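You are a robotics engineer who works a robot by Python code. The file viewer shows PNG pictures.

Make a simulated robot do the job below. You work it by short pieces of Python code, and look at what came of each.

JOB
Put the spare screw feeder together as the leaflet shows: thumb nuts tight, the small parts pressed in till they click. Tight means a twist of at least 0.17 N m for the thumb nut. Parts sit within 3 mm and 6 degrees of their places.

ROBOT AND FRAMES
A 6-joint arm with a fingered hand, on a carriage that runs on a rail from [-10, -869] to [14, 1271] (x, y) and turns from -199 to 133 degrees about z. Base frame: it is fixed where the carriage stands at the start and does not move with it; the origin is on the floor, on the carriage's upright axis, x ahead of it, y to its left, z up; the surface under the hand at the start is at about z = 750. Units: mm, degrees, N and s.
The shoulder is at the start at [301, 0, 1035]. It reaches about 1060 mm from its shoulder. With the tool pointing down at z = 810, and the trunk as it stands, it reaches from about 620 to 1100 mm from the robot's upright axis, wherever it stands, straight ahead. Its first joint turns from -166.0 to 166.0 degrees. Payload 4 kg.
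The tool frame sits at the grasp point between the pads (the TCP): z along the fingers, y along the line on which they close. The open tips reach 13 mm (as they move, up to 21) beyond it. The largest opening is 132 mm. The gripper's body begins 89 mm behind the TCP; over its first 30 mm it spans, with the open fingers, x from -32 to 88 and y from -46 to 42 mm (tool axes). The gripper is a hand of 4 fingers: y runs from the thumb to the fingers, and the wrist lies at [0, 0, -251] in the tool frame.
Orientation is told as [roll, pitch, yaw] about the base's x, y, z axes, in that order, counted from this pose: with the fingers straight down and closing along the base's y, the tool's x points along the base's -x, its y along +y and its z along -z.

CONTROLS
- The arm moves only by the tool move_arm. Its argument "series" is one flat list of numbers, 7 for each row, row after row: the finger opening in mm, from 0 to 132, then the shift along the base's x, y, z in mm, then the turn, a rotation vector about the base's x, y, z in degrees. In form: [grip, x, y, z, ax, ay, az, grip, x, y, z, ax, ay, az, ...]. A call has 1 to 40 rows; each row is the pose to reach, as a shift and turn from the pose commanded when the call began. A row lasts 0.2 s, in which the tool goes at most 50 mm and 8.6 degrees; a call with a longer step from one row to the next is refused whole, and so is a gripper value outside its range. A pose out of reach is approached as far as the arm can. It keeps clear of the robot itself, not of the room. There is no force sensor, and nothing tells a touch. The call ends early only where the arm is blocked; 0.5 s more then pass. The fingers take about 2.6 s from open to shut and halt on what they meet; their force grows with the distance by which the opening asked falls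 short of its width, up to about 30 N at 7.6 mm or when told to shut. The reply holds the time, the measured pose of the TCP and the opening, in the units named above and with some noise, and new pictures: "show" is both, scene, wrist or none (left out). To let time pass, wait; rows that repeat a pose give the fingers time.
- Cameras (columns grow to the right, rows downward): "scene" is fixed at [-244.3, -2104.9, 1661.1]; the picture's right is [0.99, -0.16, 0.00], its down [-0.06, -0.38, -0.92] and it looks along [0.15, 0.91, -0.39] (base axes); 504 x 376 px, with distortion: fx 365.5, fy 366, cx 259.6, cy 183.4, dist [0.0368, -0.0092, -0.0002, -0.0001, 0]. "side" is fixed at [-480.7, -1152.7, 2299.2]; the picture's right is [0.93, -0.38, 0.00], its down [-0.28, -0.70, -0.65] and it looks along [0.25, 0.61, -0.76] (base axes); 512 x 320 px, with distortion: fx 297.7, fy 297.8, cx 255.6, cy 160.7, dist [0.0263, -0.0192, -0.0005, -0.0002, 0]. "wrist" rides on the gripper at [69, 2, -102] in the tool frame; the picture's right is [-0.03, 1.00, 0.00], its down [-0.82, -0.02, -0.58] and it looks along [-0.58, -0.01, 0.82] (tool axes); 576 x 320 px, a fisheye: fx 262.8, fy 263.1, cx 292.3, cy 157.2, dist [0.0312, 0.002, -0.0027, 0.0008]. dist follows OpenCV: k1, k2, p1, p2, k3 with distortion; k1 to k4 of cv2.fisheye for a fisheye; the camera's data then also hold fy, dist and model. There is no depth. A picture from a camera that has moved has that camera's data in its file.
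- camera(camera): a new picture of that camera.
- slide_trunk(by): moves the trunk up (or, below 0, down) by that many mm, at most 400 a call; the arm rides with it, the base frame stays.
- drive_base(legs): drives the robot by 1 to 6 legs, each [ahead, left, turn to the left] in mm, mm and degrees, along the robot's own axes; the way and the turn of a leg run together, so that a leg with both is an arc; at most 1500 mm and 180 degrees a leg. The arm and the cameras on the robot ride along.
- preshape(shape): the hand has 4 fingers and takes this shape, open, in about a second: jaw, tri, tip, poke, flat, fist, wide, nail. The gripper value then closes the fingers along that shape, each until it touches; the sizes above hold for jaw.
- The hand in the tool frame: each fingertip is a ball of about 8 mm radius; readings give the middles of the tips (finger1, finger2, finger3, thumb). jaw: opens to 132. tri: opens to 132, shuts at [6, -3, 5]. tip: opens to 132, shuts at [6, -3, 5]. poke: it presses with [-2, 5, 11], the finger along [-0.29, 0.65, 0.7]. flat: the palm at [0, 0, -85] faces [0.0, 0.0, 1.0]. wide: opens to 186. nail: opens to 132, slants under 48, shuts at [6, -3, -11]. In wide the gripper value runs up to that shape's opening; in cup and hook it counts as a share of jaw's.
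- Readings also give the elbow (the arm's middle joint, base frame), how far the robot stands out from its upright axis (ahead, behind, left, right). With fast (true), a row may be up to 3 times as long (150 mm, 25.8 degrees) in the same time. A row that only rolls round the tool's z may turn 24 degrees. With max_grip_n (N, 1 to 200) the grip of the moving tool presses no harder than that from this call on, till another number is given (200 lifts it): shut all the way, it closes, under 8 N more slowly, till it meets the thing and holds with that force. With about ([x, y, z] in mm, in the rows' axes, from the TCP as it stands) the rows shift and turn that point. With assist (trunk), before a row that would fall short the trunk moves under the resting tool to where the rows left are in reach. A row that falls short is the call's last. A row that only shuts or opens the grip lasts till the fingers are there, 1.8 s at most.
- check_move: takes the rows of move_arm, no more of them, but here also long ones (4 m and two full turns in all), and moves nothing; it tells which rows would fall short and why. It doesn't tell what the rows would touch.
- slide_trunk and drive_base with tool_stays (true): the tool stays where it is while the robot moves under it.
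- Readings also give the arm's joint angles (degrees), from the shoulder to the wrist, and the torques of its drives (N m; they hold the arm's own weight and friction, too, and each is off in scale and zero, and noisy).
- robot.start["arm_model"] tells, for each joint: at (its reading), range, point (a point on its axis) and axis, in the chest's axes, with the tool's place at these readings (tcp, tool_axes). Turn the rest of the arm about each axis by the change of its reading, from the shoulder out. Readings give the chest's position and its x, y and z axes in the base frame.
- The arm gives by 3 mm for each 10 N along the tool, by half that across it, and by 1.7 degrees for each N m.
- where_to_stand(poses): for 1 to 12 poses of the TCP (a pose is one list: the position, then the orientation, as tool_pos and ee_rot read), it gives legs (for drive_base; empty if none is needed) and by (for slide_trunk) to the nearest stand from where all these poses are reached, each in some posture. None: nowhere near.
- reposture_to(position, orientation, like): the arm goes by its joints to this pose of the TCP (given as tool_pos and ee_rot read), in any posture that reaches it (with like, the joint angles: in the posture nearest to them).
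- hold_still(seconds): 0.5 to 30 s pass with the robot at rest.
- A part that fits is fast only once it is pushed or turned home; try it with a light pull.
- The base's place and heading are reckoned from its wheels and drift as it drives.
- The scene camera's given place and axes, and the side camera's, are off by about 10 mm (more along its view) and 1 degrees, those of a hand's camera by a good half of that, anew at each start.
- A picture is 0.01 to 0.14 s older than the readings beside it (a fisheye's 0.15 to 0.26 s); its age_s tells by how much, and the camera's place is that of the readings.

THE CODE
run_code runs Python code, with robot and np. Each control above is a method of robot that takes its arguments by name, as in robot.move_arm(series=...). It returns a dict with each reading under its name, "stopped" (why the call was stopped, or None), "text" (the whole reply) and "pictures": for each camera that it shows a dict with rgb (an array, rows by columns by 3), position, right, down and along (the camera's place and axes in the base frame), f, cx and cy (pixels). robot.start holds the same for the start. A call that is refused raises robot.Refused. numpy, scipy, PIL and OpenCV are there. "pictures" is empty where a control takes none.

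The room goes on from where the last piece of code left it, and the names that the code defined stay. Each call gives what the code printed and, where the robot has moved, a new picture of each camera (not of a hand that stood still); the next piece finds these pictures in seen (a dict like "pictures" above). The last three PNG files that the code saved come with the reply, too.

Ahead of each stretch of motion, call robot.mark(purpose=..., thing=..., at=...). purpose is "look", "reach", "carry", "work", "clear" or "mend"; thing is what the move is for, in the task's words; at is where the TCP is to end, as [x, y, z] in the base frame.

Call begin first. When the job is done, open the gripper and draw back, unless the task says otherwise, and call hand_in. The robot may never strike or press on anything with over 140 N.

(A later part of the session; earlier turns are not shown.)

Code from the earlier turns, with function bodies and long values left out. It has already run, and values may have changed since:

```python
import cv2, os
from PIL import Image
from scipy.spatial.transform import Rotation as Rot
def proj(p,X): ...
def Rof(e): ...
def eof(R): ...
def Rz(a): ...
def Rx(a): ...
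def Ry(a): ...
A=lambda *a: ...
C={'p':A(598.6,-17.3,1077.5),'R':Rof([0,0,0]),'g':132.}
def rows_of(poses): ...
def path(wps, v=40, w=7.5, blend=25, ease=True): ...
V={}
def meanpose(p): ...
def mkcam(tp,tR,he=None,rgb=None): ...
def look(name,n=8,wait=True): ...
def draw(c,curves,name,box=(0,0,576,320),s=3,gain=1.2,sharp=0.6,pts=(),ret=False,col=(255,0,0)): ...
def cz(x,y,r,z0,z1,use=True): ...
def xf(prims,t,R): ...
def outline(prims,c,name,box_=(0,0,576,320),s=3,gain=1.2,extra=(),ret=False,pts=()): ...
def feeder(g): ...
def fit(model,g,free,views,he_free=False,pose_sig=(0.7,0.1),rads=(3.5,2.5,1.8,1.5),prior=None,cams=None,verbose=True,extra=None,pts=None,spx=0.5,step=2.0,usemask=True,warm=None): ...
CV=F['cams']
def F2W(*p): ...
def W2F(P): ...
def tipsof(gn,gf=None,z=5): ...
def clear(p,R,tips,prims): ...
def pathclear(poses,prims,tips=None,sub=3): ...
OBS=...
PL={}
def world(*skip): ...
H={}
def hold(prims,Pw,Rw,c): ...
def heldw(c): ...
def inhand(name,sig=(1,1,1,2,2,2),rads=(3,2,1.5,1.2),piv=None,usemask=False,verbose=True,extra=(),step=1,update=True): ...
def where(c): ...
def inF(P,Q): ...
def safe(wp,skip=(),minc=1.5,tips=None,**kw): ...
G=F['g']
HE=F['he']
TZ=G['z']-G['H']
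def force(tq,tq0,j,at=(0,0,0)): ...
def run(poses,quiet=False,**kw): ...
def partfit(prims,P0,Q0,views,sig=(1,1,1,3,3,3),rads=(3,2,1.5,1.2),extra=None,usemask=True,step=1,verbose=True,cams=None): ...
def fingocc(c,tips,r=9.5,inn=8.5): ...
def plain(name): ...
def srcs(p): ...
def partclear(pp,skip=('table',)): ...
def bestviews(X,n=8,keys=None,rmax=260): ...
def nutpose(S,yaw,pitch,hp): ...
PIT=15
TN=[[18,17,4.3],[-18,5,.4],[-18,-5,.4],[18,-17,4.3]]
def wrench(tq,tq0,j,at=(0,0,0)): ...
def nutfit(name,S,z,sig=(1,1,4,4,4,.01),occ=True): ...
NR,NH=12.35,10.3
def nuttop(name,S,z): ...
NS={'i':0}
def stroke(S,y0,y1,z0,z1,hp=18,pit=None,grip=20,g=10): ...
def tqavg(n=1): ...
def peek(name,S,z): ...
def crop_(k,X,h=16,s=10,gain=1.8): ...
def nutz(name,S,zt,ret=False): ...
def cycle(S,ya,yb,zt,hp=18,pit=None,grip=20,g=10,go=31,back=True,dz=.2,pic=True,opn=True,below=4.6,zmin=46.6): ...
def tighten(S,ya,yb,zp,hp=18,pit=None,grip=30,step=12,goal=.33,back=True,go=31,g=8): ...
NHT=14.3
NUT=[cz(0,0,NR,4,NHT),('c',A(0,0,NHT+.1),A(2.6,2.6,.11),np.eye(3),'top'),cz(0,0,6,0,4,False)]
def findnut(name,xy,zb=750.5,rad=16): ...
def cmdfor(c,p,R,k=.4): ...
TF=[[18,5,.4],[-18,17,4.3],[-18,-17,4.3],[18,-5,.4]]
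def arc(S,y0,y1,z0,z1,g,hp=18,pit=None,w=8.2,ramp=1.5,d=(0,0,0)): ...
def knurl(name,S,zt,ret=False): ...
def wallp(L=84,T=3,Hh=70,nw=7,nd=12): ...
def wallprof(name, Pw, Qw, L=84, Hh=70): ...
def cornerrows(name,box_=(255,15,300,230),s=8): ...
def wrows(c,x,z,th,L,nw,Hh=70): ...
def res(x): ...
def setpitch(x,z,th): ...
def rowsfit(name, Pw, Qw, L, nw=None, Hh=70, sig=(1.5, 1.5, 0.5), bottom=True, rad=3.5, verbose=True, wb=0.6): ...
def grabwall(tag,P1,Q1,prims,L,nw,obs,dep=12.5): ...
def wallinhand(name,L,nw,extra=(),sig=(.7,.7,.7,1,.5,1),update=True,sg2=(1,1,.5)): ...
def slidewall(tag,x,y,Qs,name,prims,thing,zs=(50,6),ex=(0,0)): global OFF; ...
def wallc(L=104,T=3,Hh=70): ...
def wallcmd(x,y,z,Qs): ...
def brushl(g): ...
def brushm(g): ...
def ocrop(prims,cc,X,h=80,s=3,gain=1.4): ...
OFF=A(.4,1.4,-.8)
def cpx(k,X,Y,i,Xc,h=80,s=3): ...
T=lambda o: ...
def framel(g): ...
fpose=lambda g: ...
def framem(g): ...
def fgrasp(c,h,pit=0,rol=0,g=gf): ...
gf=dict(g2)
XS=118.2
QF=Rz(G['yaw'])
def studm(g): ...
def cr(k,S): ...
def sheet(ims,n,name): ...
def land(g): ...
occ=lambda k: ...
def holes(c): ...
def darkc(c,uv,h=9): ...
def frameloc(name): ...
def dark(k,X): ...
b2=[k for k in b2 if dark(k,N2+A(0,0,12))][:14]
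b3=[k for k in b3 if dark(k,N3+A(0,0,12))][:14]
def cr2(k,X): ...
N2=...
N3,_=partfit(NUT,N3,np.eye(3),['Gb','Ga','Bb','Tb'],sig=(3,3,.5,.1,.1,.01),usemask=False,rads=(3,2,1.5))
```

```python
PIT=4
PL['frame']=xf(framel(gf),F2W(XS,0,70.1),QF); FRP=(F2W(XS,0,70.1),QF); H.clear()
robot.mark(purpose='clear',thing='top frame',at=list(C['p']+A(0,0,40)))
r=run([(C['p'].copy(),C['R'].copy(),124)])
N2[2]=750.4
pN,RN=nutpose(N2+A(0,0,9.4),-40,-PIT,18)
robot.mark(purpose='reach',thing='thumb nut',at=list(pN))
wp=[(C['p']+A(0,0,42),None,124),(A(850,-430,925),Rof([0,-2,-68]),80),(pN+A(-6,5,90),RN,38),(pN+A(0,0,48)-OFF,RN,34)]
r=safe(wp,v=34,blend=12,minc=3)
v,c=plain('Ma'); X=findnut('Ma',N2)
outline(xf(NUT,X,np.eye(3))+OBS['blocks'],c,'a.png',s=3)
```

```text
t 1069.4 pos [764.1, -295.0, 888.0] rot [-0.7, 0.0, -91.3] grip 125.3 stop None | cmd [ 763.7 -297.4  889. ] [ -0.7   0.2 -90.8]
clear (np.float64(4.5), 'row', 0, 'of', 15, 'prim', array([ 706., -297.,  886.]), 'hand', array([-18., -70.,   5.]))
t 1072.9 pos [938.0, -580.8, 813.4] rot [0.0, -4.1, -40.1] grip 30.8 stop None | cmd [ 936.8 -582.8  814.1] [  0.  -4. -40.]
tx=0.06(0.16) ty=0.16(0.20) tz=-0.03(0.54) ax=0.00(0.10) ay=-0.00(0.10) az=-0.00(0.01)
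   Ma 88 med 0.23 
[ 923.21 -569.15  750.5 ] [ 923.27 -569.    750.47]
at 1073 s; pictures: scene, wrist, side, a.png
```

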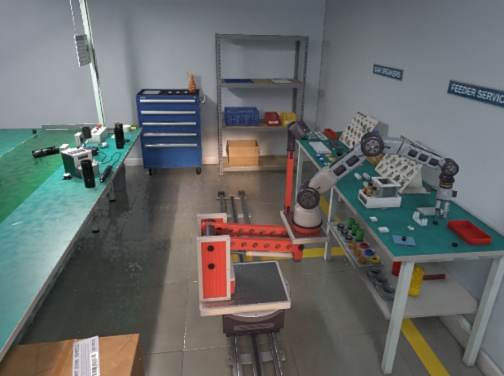

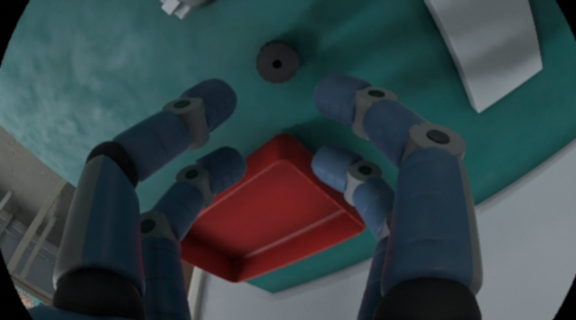

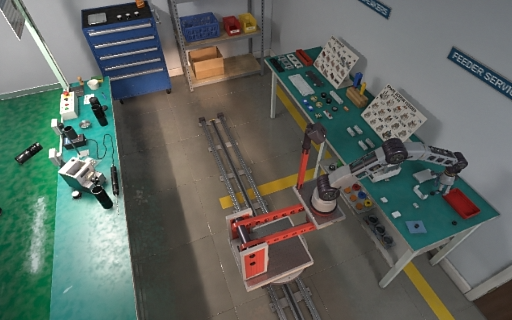

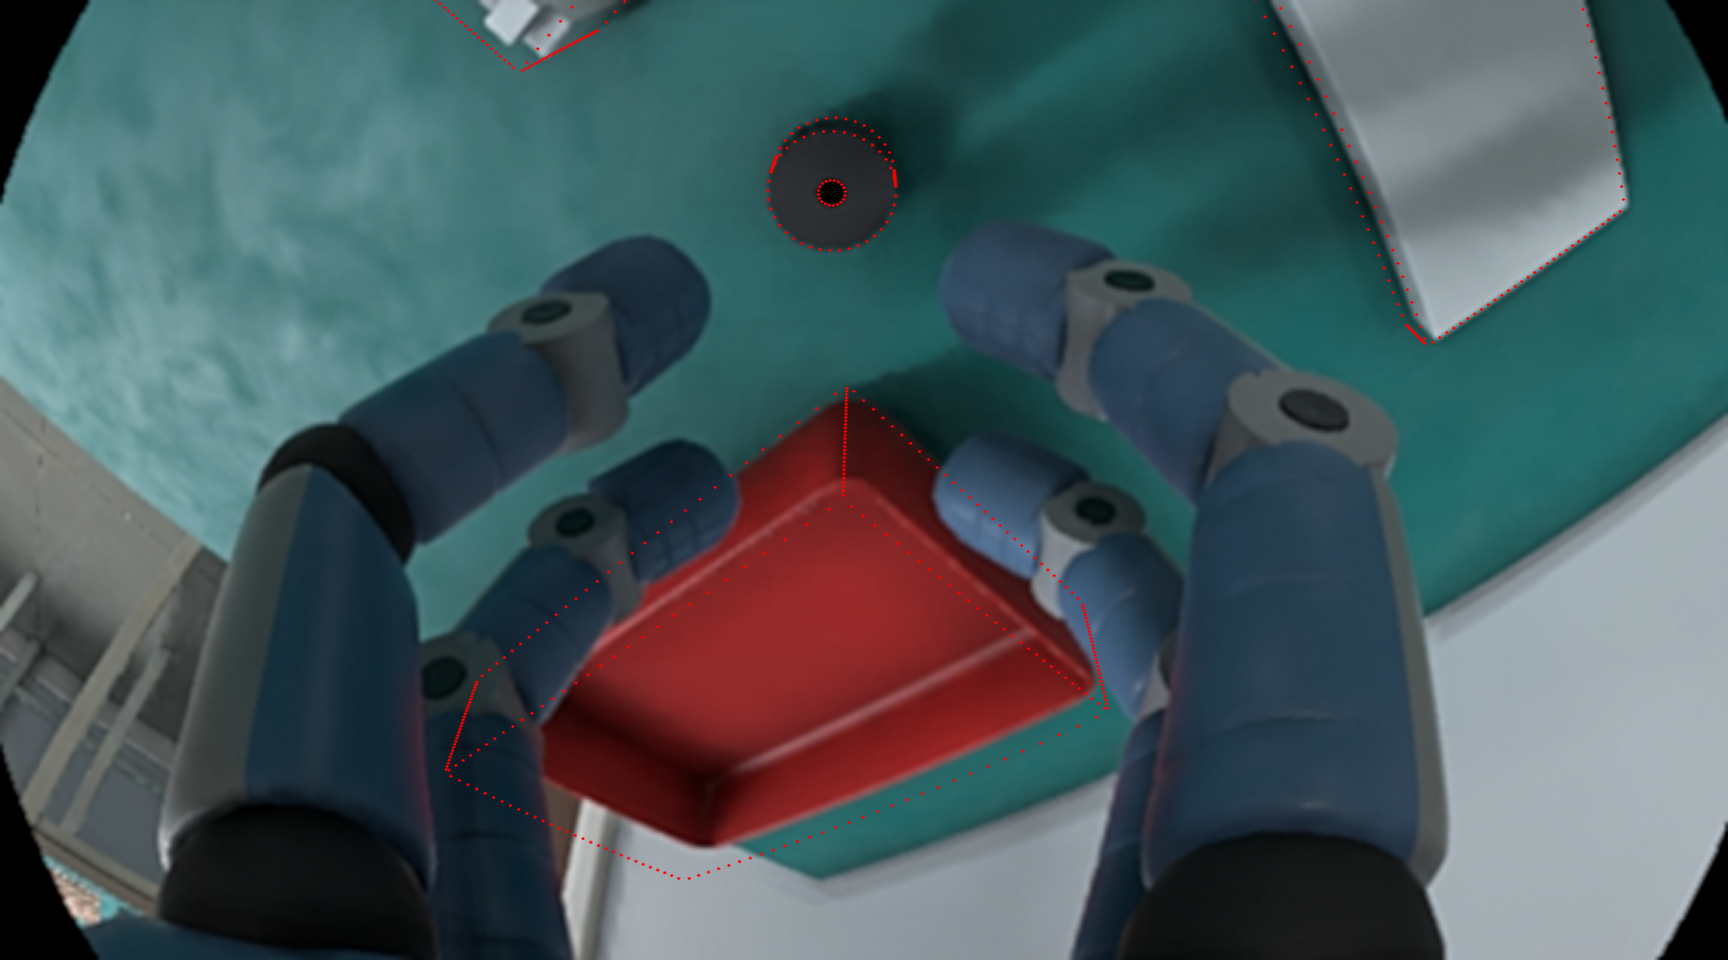

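```python
N2=X.copy(); pN,RN=nutpose(N2+A(0,0,9.9),-40,-PIT,18)
pc,Rc=cmdfor(CV['Ma'],pN,RN)
ps=path([(pc,Rc,34)],v=14); print(pathclear([(p+OFF,R,g) for p,R,g in ps],world('n2')))
r=run(ps); v,c=plain('Mb'); X=findnut('Mb',N2); print('nut in tool',(X+A(0,0,9.2)-c['tp'])@c['tR'],v['tips'])
outline(xf(NUT,X,np.eye(3)),c,'a.png',box_=(150,20,420,200),s=5)
```

```text
(np.float64(1.5), 'row', 5, 'of', 6, 'prim', array([930.,   0., 725.]), 'hand', array([18., 25.,  5.]))
t 1075.1 pos [935.5, -580.0, 765.9] rot [0.1, -4.2, -40.1] grip 34.1 stop None | cmd [ 936.1 -581.7  766.5] [ -0.1  -3.9 -39.8]
tx=0.02(0.20) ty=0.08(0.22) tz=-0.01(0.49) ax=0.00(0.10) ay=0.00(0.10) az=-0.00(0.01)
   Mb 60 med 0.14 
[ 923.09 -568.46  750.5 ] [ 923.11 -568.38  750.49]
nut in tool [18.15  1.17  4.82] [[17.9, 25.2, 4.9], [-18.1, 24.8, 4.6], [-17.9, -24.5, 4.9], [19.1, -25.0, 5.5]]
at 1076 s; pictures: scene, wrist, side, a.png
```

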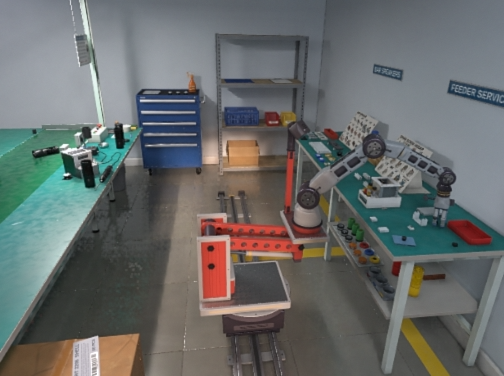

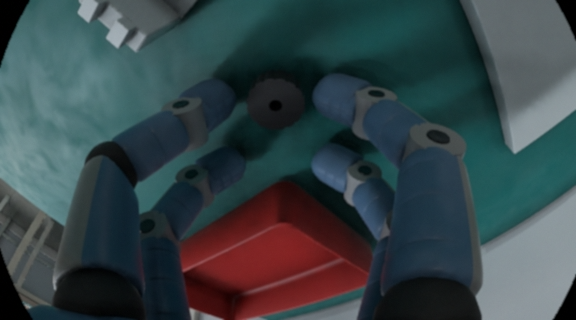

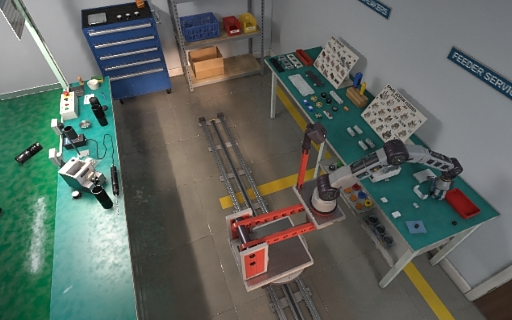

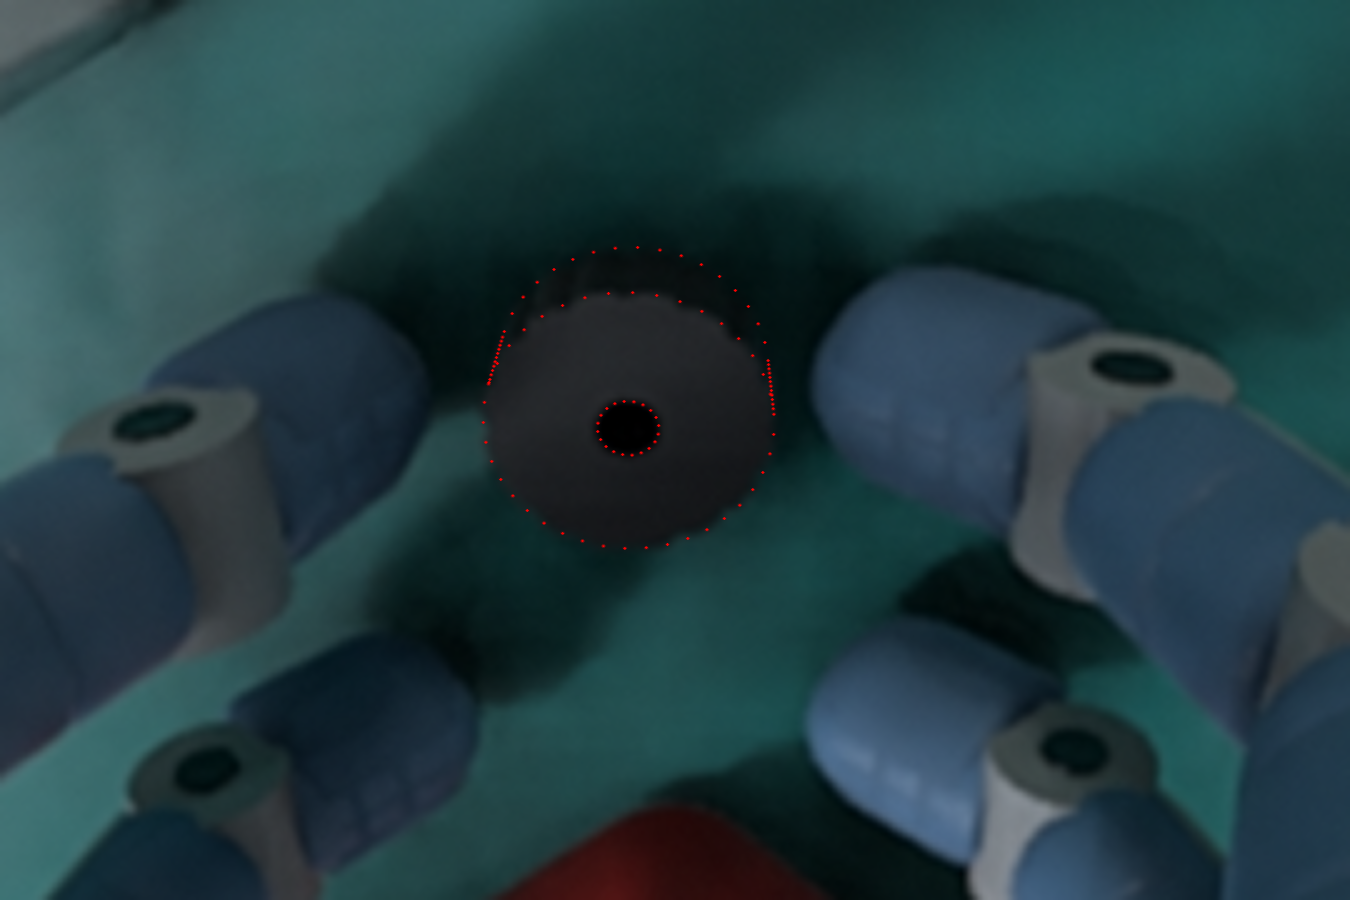

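```python
r=run([(C['p'].copy(),C['R'].copy(),10)],max_grip_n=20)
v,c=plain('Mc'); print(v['tips'])
hold(NUT,X,np.eye(3),CV['Mb']); t0=H['t'].copy()
inhand('Mc',sig=(1,1.5,.7,2,2,.01),piv=H['t']+H['R']@A(0,0,9.2),extra=fingocc(c,v['tips'])); print(H['t'],t0,eof(c['tR']),Rot.from_matrix(c['tR']@H['R']).as_euler('xyz',degrees=True))
outline(heldw(c),c,'a.png',box_=(150,20,420,200),s=5)
SA=F2W(165.85,57.8,0); SB=F2W(70.55,-57.8,0)
for S in(SA,SB):
    ps=[(C['p']+A(0,0,160),C['R'],10)]
    for yw in [0,40,60,70,76,80,84,60,0,-60,-120,-180,-220,-240,-250,-256,-262]:
        p,R=nutpose(S+A(0,0,88),yw,-PIT,18); ps.append((p,R,10))
    print(robot.check_move(series=rows_of(ps[:8]))['text'][:400]); print(robot.check_move(series=rows_of(ps[:1]+ps[10:]))['text'][:400])
```

```text
t 1076.9 pos [935.4, -580.0, 765.5] rot [0.0, -4.2, -40.1] grip 18.9 stop None | cmd [ 936.1 -581.7  766.5] [ -0.1  -3.9 -39.8]
[[18.3, 16.4, 4.9], [-18.1, 4.8, 0.4], [-18.1, -5.0, 0.0], [18.4, -15.8, 3.6]]
tx=-0.41(0.37) ty=-0.20(0.25) tz=-0.15(0.64) ax=0.11(1.88) ay=-0.03(1.68) az=-0.00(0.01)
   Mc 24 med 0.16 
[18.39  0.95 13.85] [18.81  1.17 14.  ] [  0.02  -4.11 -40.12] [-0.12  0.05 -0.04]
every row is in reach
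fingertips at the last pose, as now bent (base frame): [[795.0, -237.0, 897.0], [810.0, -203.0, 904.0], [820.0, -204.0, 904.0], [827.0, -242.0, 898.0]]
would fall short: row 5, 6, 7, 8, 9 (row 5: joint 6 at its end (1 is at the shoulder); short by 1.0 mm and 48.0 degrees; no clear posture reaches the last pose from here; it does with the tool turned by [-9.0, -12.0, -1.0] degrees about the base axes; with assist the robot looks for a place from which the rows are in reach)
fingertips at the last pose, as now bent (base frame): [[795.0, -241.0, 89
would fall short: row 8 (row 8: joint 6 at its end (1 is at the shoulder); short by 3.0 mm and 5.0 degrees; the last pose is in reach with the trunk moved by 350.0 mm; with assist the robot looks for a place from which the rows are in reach)
fingertips at the last pose, as now bent (base frame): [[698.0, -351.0, 897.0], [713.0, -317.0, 904.0], [723.0, -318.0, 904.0], [730.0, -356.0, 898.0]]
would fall short: row 5, 6, 7, 8, 9 (row 5: joint 6 at its end (1 is at the shoulder); short by 1.0 mm and 63.0 degrees; another posture of the arm reaches the last pose; with assist the robot looks for a place from which the rows are in reach)
fingertips at the last pose, as now bent (base frame): [[698.0, -355.0, 897.0], [705.0, -319.0, 904.0], [715.0, -317.0, 904.0], [731.0, -352.0, 898.0]]
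at 1077 s; pictures: scene, wrist, side, a.png
```

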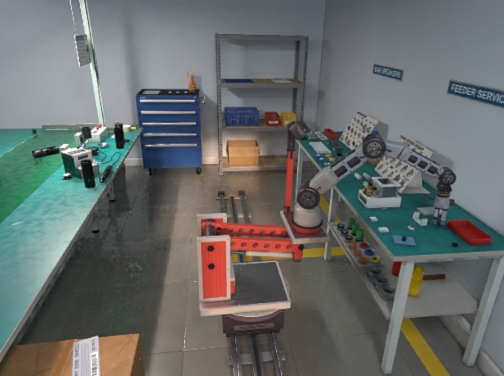

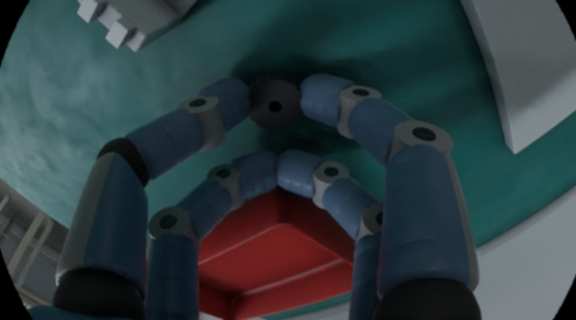

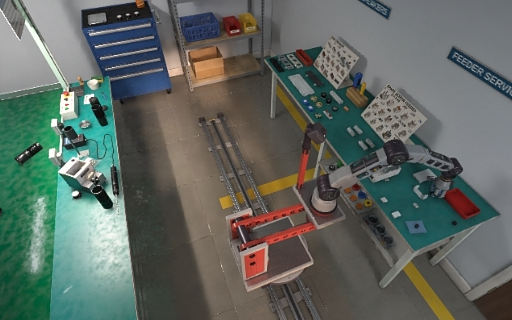

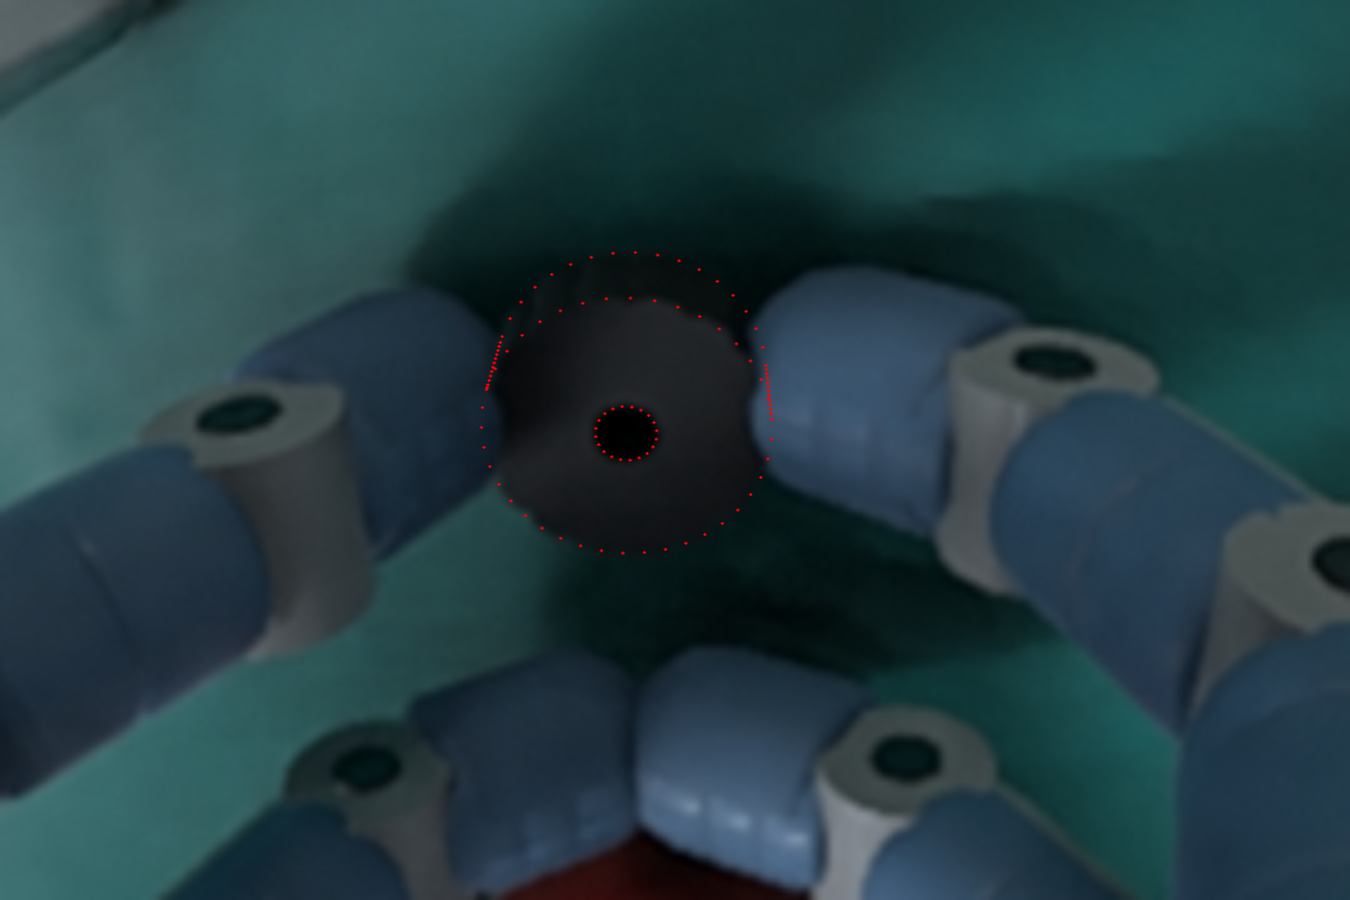

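```python
def rows_of(poses):
    s=[]; prev=np.zeros(3)
    for p,R,g in poses:
        w=Rot.from_matrix(R@C['R'].T).as_rotvec(degrees=True); a=np.linalg.norm(w)
        if a>1e-6: w=min((w*(1+360*k/a) for k in(-1,0,1)),key=lambda q:np.linalg.norm(q-prev))
        prev=w; s+=[float(g)]+list(map(float,p-C['p']))+list(map(float,w))
    return s
for S in(SA,SB):
    ps=[(C['p']+A(0,0,160),C['R'],10)]+[(*nutpose(S+A(0,0,88),yw,-PIT,18),10) for yw in [-60,-120,-180,-210,-230,-240,-250,-256,-262]]
    print(robot.check_move(series=rows_of(ps))['text'][:160])
def studs(g=None): return xf([cz(70.55,-57.8,2.45,70,86.3),cz(165.85,57.8,2.45,70,86.3)],F2W(0,0,0),Rz(G['yaw']))
OBS.pop('n2'); H['R']=CV['Mc']['tR'].T.copy()   # nut upright as it stood
def nutcmd(S,z,yw):
    Rr=Rof([0,-PIT,yw]); return S+A(0,0,z)-Rr@H['t']-OFF,Rr
print((Rof([0,-PIT,70])@H['R'])[:,2])
ph,Rh=nutcmd(SA,96,70)
robot.mark(purpose='carry',thing='thumb nut',at=list(nutcmd(SA,80,70)[0]))
wp=[(C['p']+A(0,0,50),None,10),(A(915,-480,900),Rof([0,-PIT,-10]),10),(ph+A(10,-30,22),Rof([0,-PIT,62]),10),(ph,Rh,10)]
ps=path(wp,v=34,blend=12); print(partclear(ps),pathclear(ps,world(),TN))
r=run(ps,max_grip_n=20)
def frm(g): return feeder(G)+xf(framel(gf),F2W(XS+g['fx'],g['fy'],70.1+g['fz']),Rz(G['yaw']+g['fa'])@Rx(g['fr'])@Ry(g['fp']))+studs()
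gq=dict(fx=0,fy=0,fz=0,fa=0,fr=0,fp=0)
def occ2(k,held=True):
    c=CV[k]; return [(kk,c_,h+1.0,Q,False) for kk,c_,h,Q,u in (heldw(c) if H and held else [])+[p for n in PL if n!='frame' for p in PL[n]]]+fingocc(c,V[k]['tips'])
v,c=plain('Md'); TQ=v['tq']
f=fit(frm,gq,list(gq),['Md'],rads=(4,3,2,1.5,1.2),step=1.2,extra=occ2,pose_sig=(.9,.12),prior=dict(fx=.3,fy=.3,fz=.5,fa=.2,fr=.2,fp=.2)); c=CV['Md']=f['cams']['Md']
inhand('Md',sig=(1,1,.5,2,2,.01),piv=H['t']+H['R']@A(0,0,9.2),extra=fingocc(c,v['tips'])); print(H['t'],inF(*where(c)))
outline(frm(f['g'])+heldw(c),c,'a.png',s=3)
```

```text
would fall short: row 10 (row 10: joint 6 at its end (1 is at the shoulder); short by 3.0 mm and 8.0 degrees; no clear posture reaches the last pose from here; 
every row is in reach
fingertips at the last pose, as now bent (base frame): [[698.0, -355.0, 897.0], [705.0, -319.0, 904.0], [715.0, -317.0, 904.0], [731.0, -3
[0. 0. 1.]
[36, 36, 45, 53, 67, 83, 99, 97, 77, 58, 43, 34, 33, 33, 36, 39, 33, 15, 10] (np.float64(5.7), 'row', 0, 'of', 19, 'prim', array([930.,   0., 725.]), 'hand', array([18., 17.,  4.]))
t 1081.7 pos [815.3, -222.6, 922.3] rot [0.2, -3.9, 69.9] grip 18.9 stop None | cmd [ 817.5 -226.2  922. ] [-0. -4. 70.]
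fx=0.05(0.21) fy=-0.12(0.26) fz=-0.09(0.44) fa=-0.08(0.14) fr=0.01(0.19) fp=0.03(0.19)
   Md 142 med 0.22 [ 0.58  0.63  0.3  -0.01 -0.04  0.  ]
tx=-0.19(0.21) ty=-0.05(0.18) tz=0.15(0.43) ax=0.26(1.52) ay=0.04(1.12) az=-0.00(0.01)
   Md 47 med 0.15 
[18.21  0.86 14.  ] (array([165.03,  59.76,  96.01]), array([  0.08,   0.18, 110.75]))
at 1082 s; pictures: scene, wrist, side, a.png
```

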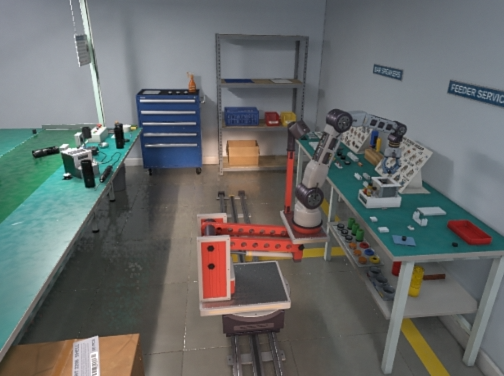

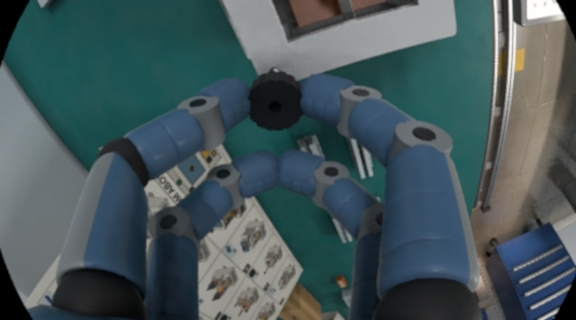

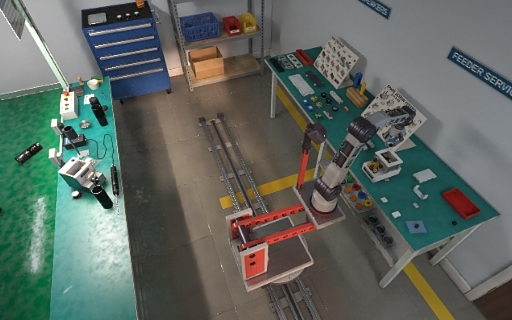

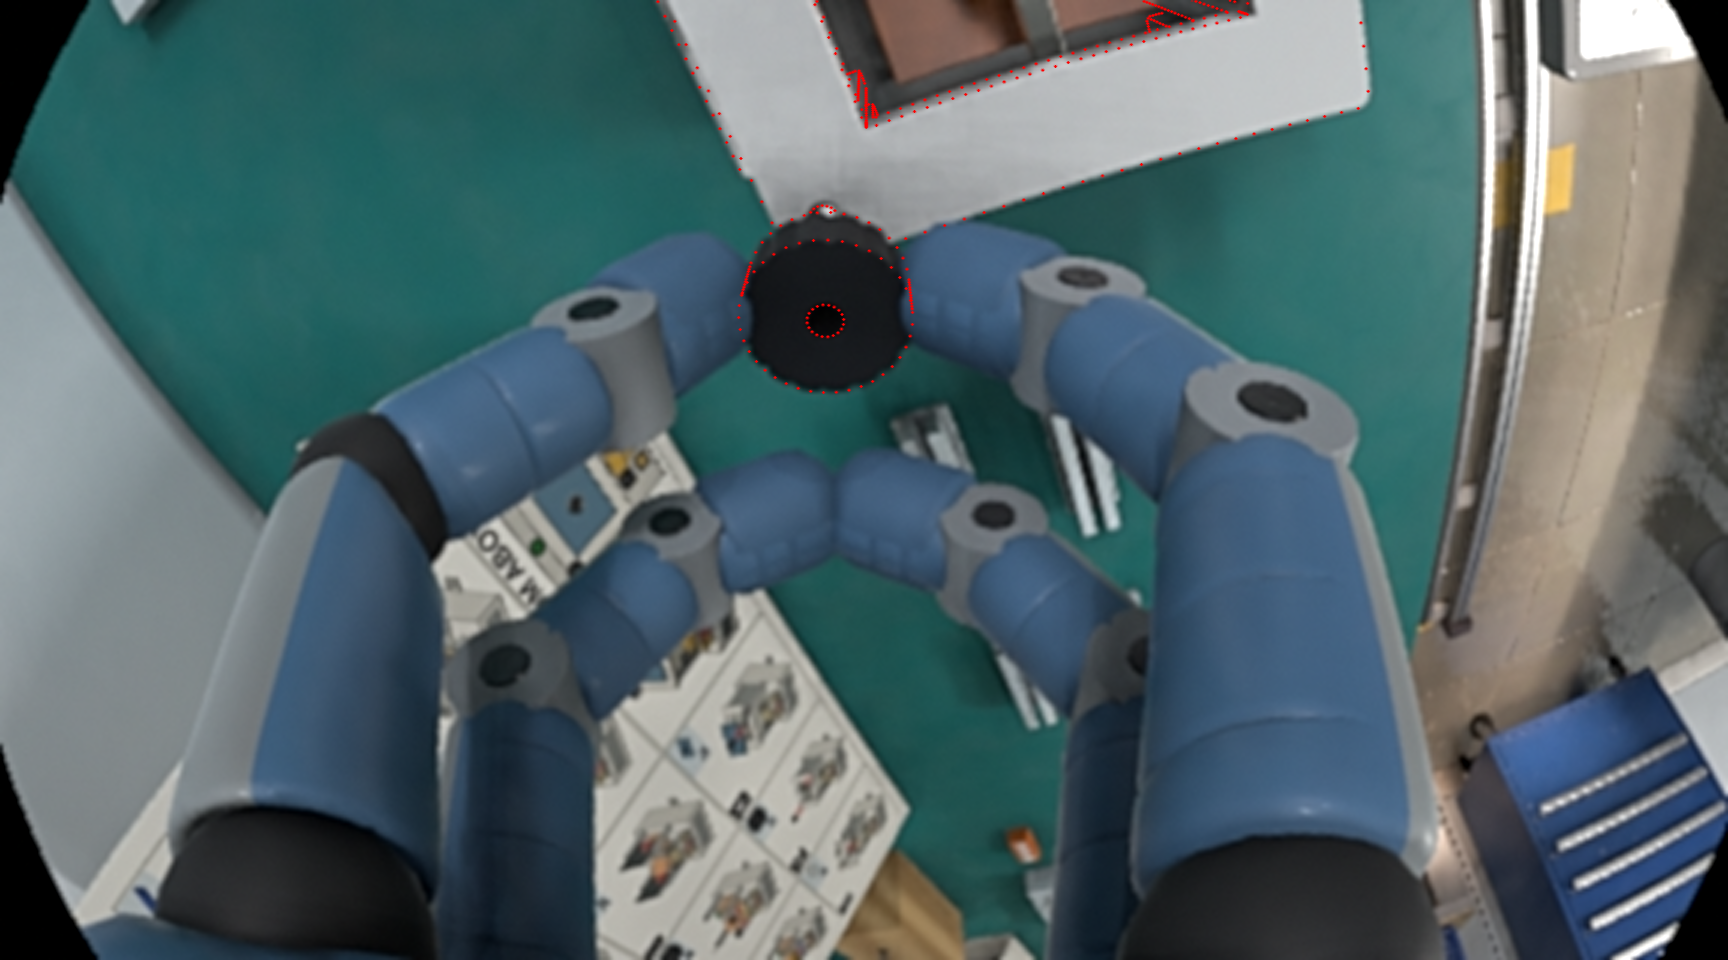

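```python
D=[]
for k,c_ in CV.items():
    if k in V and 'cp' in V[k] and np.linalg.norm(V[k]['cp'][:2]-F2W(100,0,0)[:2])<130 and V[k]['cp'][2]<1000 and list(V).index(k)>list(V).index('Ra'):
        v_=V[k]; e=eof(v_['cR']); D.append([e[2],*(c_['tp']-v_['cp']),*(v_['tp']-v_['cp']),v_['j'][6],*Rot.from_matrix(c_['tR']@v_['cR'].T).as_rotvec(degrees=True)])
D=np.array(D); print(len(D))
for lo in range(-180,180,20):
    m=(D[:,7]>=lo)&(D[:,7]<lo+20)
    if m.sum(): print(lo,m.sum(),np.median(D[m],0).round(1),D[m,1:4].std(0).round(1))
print(CV['Md']['tp']-V['Md']['cp'],V['Md']['tp']-V['Md']['cp'],V['Md']['j'],{a:(b[0]-V['Md']['cp']).round(1) for a,b in srcs(V['Md']).items()})
```

```text
138
-160 1 [  70.    -0.4    3.2   -0.7   -2.     3.2    0.  -150.7    0.     0.2   -0.2] [0. 0. 0.]
-100 30 [ -0.5   0.7   0.3   0.1   0.7   0.8   0.1 -86.2   0.2   0.   -0.3] [0.6 0.6 0.9]
-80 14 [ -0.8   0.9   0.8   0.1   0.3   0.8   0.6 -76.8   0.1   0.   -0.3] [0.6 0.8 1.3]
-40 15 [-89.   -0.1   1.1  -1.1   0.4   1.7  -0.7 -23.   -0.1  -0.1  -0.4] [0.7 0.5 0.8]
-20 2 [-90.4   1.9   1.2   0.6   2.9   1.7   0.9  -7.2  -0.2  -0.2   0. ] [2.2 0.2 1.9]
0 27 [-91.3  -0.2   1.2  -0.3   0.4   1.9  -0.2   6.1  -0.1  -0.2  -0.3] [0.6 0.7 0.9]
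20 9 [-91.    0.1   1.1  -0.1   0.4   2.   -0.2  24.7   0.   -0.2  -0.4] [0.5 0.6 1. ]
80 26 [178.   -0.2   2.   -0.4   0.7   1.8   0.2  99.1  -0.2   0.   -0.1] [0.8 0.9 0.8]
100 14 [177.    0.3   2.   -0.6   0.5   1.4   0.1 100.9  -0.1  -0.   -0.2] [0.8 0.2 0.5]
[-0.43  3.18 -0.67] [-1.95  3.16  0.02] [-10.1, 13.2, 0.0, 93.2, 3.8, 71.9, -150.7] {'cmd': array([0., 0., 0.]), 'meas': array([-2. ,  3.2,  0. ]), 'cam': array([-1.3,  3.3, -1.9]), 'fk': array([-0.2,  2.4, -1.6])}
at 1082 s; pictures: none, as the robot has not moved
```

```python
gq=dict(fx=0,fy=0,fz=0,fa=0,fr=0,fp=0)
def loc2(name,wait=True,n=8,extra=()):
    v=look(name,n=n,wait=wait); CV[name]=mkcam(*meanpose(v),HE,v['rgb'])
    f=fit(frm,gq,[],[name],rads=(3.5,2.5,1.8,1.3),step=1.3,extra=lambda k:occ2(k)+list(extra),pose_sig=(.9,.12),verbose=False); c=CV[name]=f['cams'][name]; return v,c
def nutmeas(name,S):
    v,c=loc2(name); inhand(name,sig=(1,1,.5,2,2,.01),piv=H['t']+H['R']@A(0,0,9.2),extra=fingocc(c,v['tips']),verbose=False); P,Q=where(c)
    print(name,'tool-cmd',c['tp']-v['cp'],'meas-cmd',v['tp']-v['cp'],'in hand',H['t'],'\n nut-stud',(P-S).round(2),'axis',Q[:,2].round(3),'force',force(v['tq'],TQ,v['j'],P-c['tp']))
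    b=(200,20,360,150); Image.fromarray(np.hstack([draw(c,[],'',b,6,1.5,ret=True),outline(frm(gq)+heldw(c),c,'',b,6,1.5,ret=True)])).save('a.png'); return v,c,P-S
c=CV['Md']; P,Q=where(c); d=SA+A(0,0,88)-P; e=(c['tp']-V['Md']['cp'])-OFF; print(d,e)
r=run(path([(C['p']+d+.25*e*A(1,1,0),None,10)],v=5)); v,c,d=nutmeas('Me',SA)
```

```text
[ 0.79 -1.97 -8.01] [-0.83  1.78  0.13]
t 1083.3 pos [818.7, -224.4, 912.9] rot [0.3, -4.0, 69.8] grip 18.9 stop None | cmd [ 818.  -227.7  914. ] [-0. -4. 70.]
Me tool-cmd [ 0.42  3.15 -0.54] meas-cmd [ 0.57  3.28 -1.07] in hand [18.18  0.86 14.11] 
 nut-stud [ 0.68  0.44 88.  ] axis [-0.    0.01  1.  ] force [-0.07 -0.06  0.02]
at 1084 s; pictures: scene, wrist, side, a.png
```

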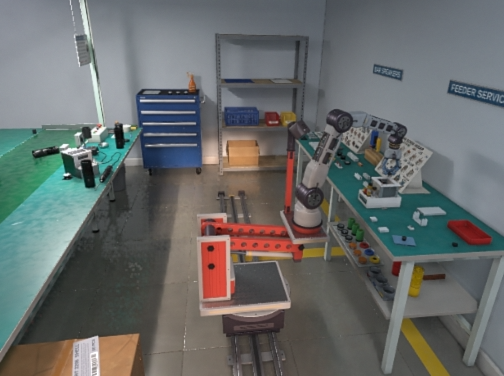

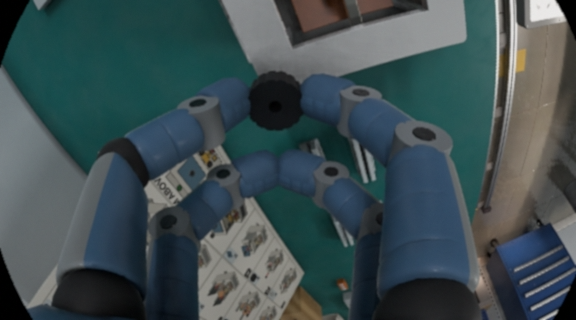

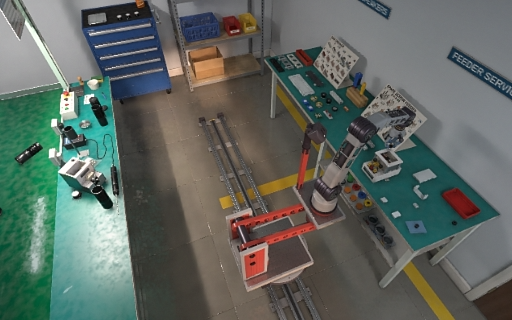

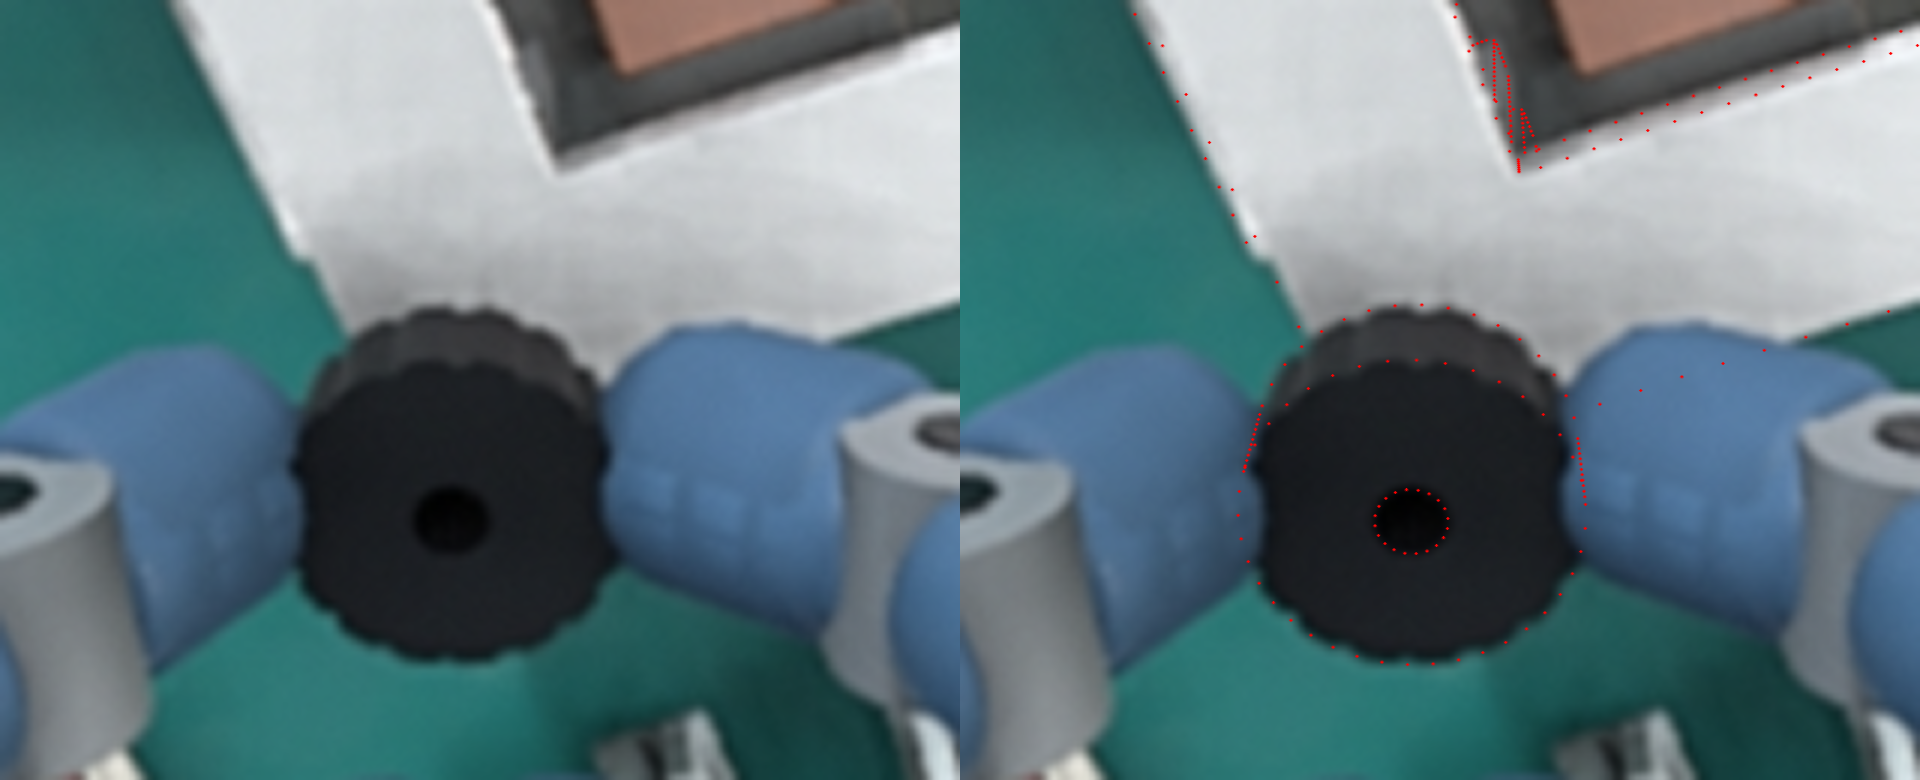

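```python
p1=C['p']+A(-.55,-.4,-1)
r=run(path([(p1,None,10),(p1+A(0,0,-4.5),None,10)],v=2.2,blend=.5)); v,c,d=nutmeas('Mf',SA)
```

```text
t 1085.0 pos [817.4, -226.8, 907.6] rot [0.4, -3.9, 69.7] grip 17.9 stop None | cmd [ 817.5 -228.1  908.5] [-0. -4. 70.]
Mf tool-cmd [ 0.36  2.75 -0.72] meas-cmd [-0.08  1.18 -0.97] in hand [17.83  0.64 14.2 ] 
 nut-stud [ 0.35 -0.1  82.29] axis [-0.01 -0.03  1.  ] force [-2.49  1.47  0.94]
at 1085 s; pictures: scene, wrist, side, a.png
```

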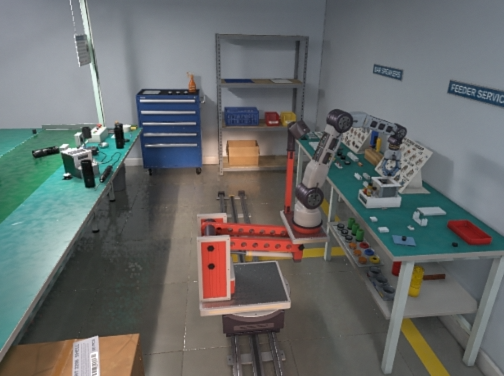

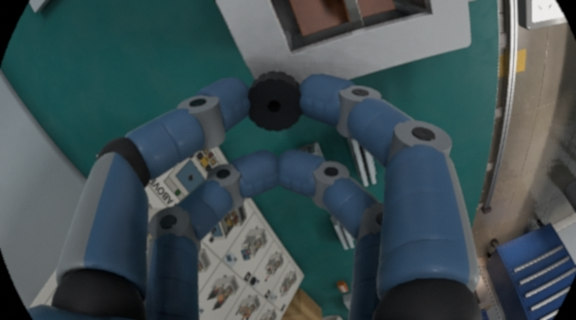

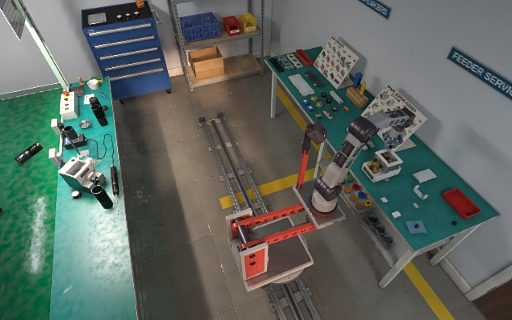

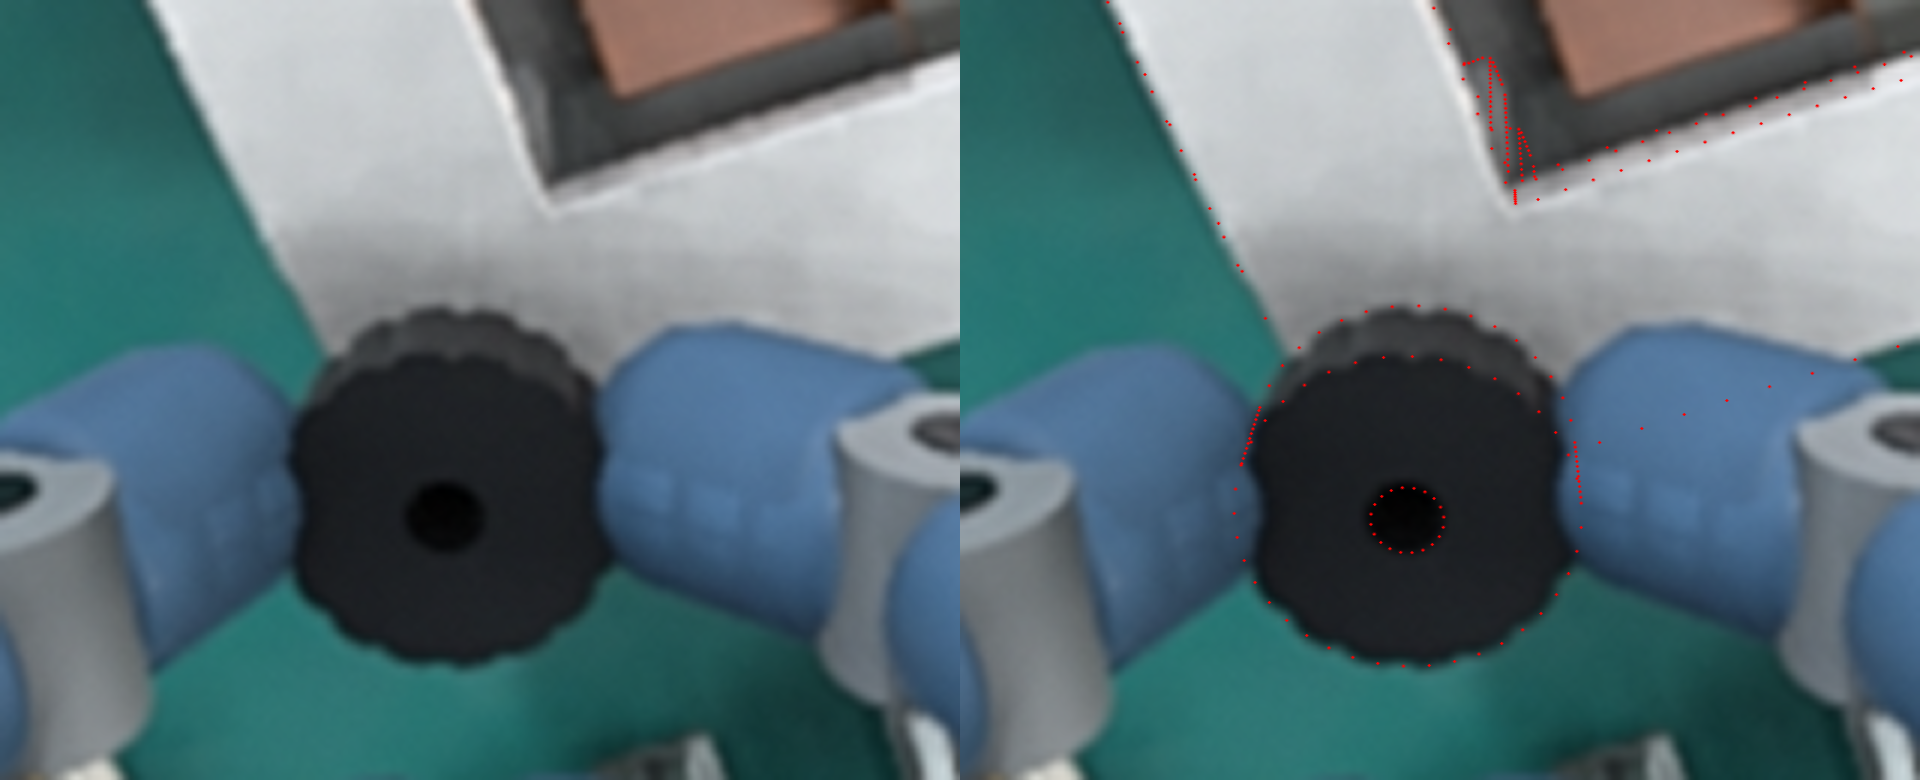

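```python
r=run(path([(C['p']+A(-.6,.35,-3.6),None,10)],v=2.0)); v,c,d=nutmeas('Mg',SA)
```

```text
t 1086.4 pos [817.9, -224.9, 904.5] rot [0.3, -4.0, 69.7] grip 17.9 stop None | cmd [ 816.9 -227.7  904.9] [-0. -4. 70.]
Mg tool-cmd [ 0.47  3.11 -0.25] meas-cmd [ 1.02  2.83 -0.37] in hand [17.78  0.58 14.31] 
 nut-stud [-0.03  0.65 79.03] axis [-0.   -0.01  1.  ] force [-1.24  1.96  0.35]
at 1087 s; pictures: scene, wrist, side, a.png
```

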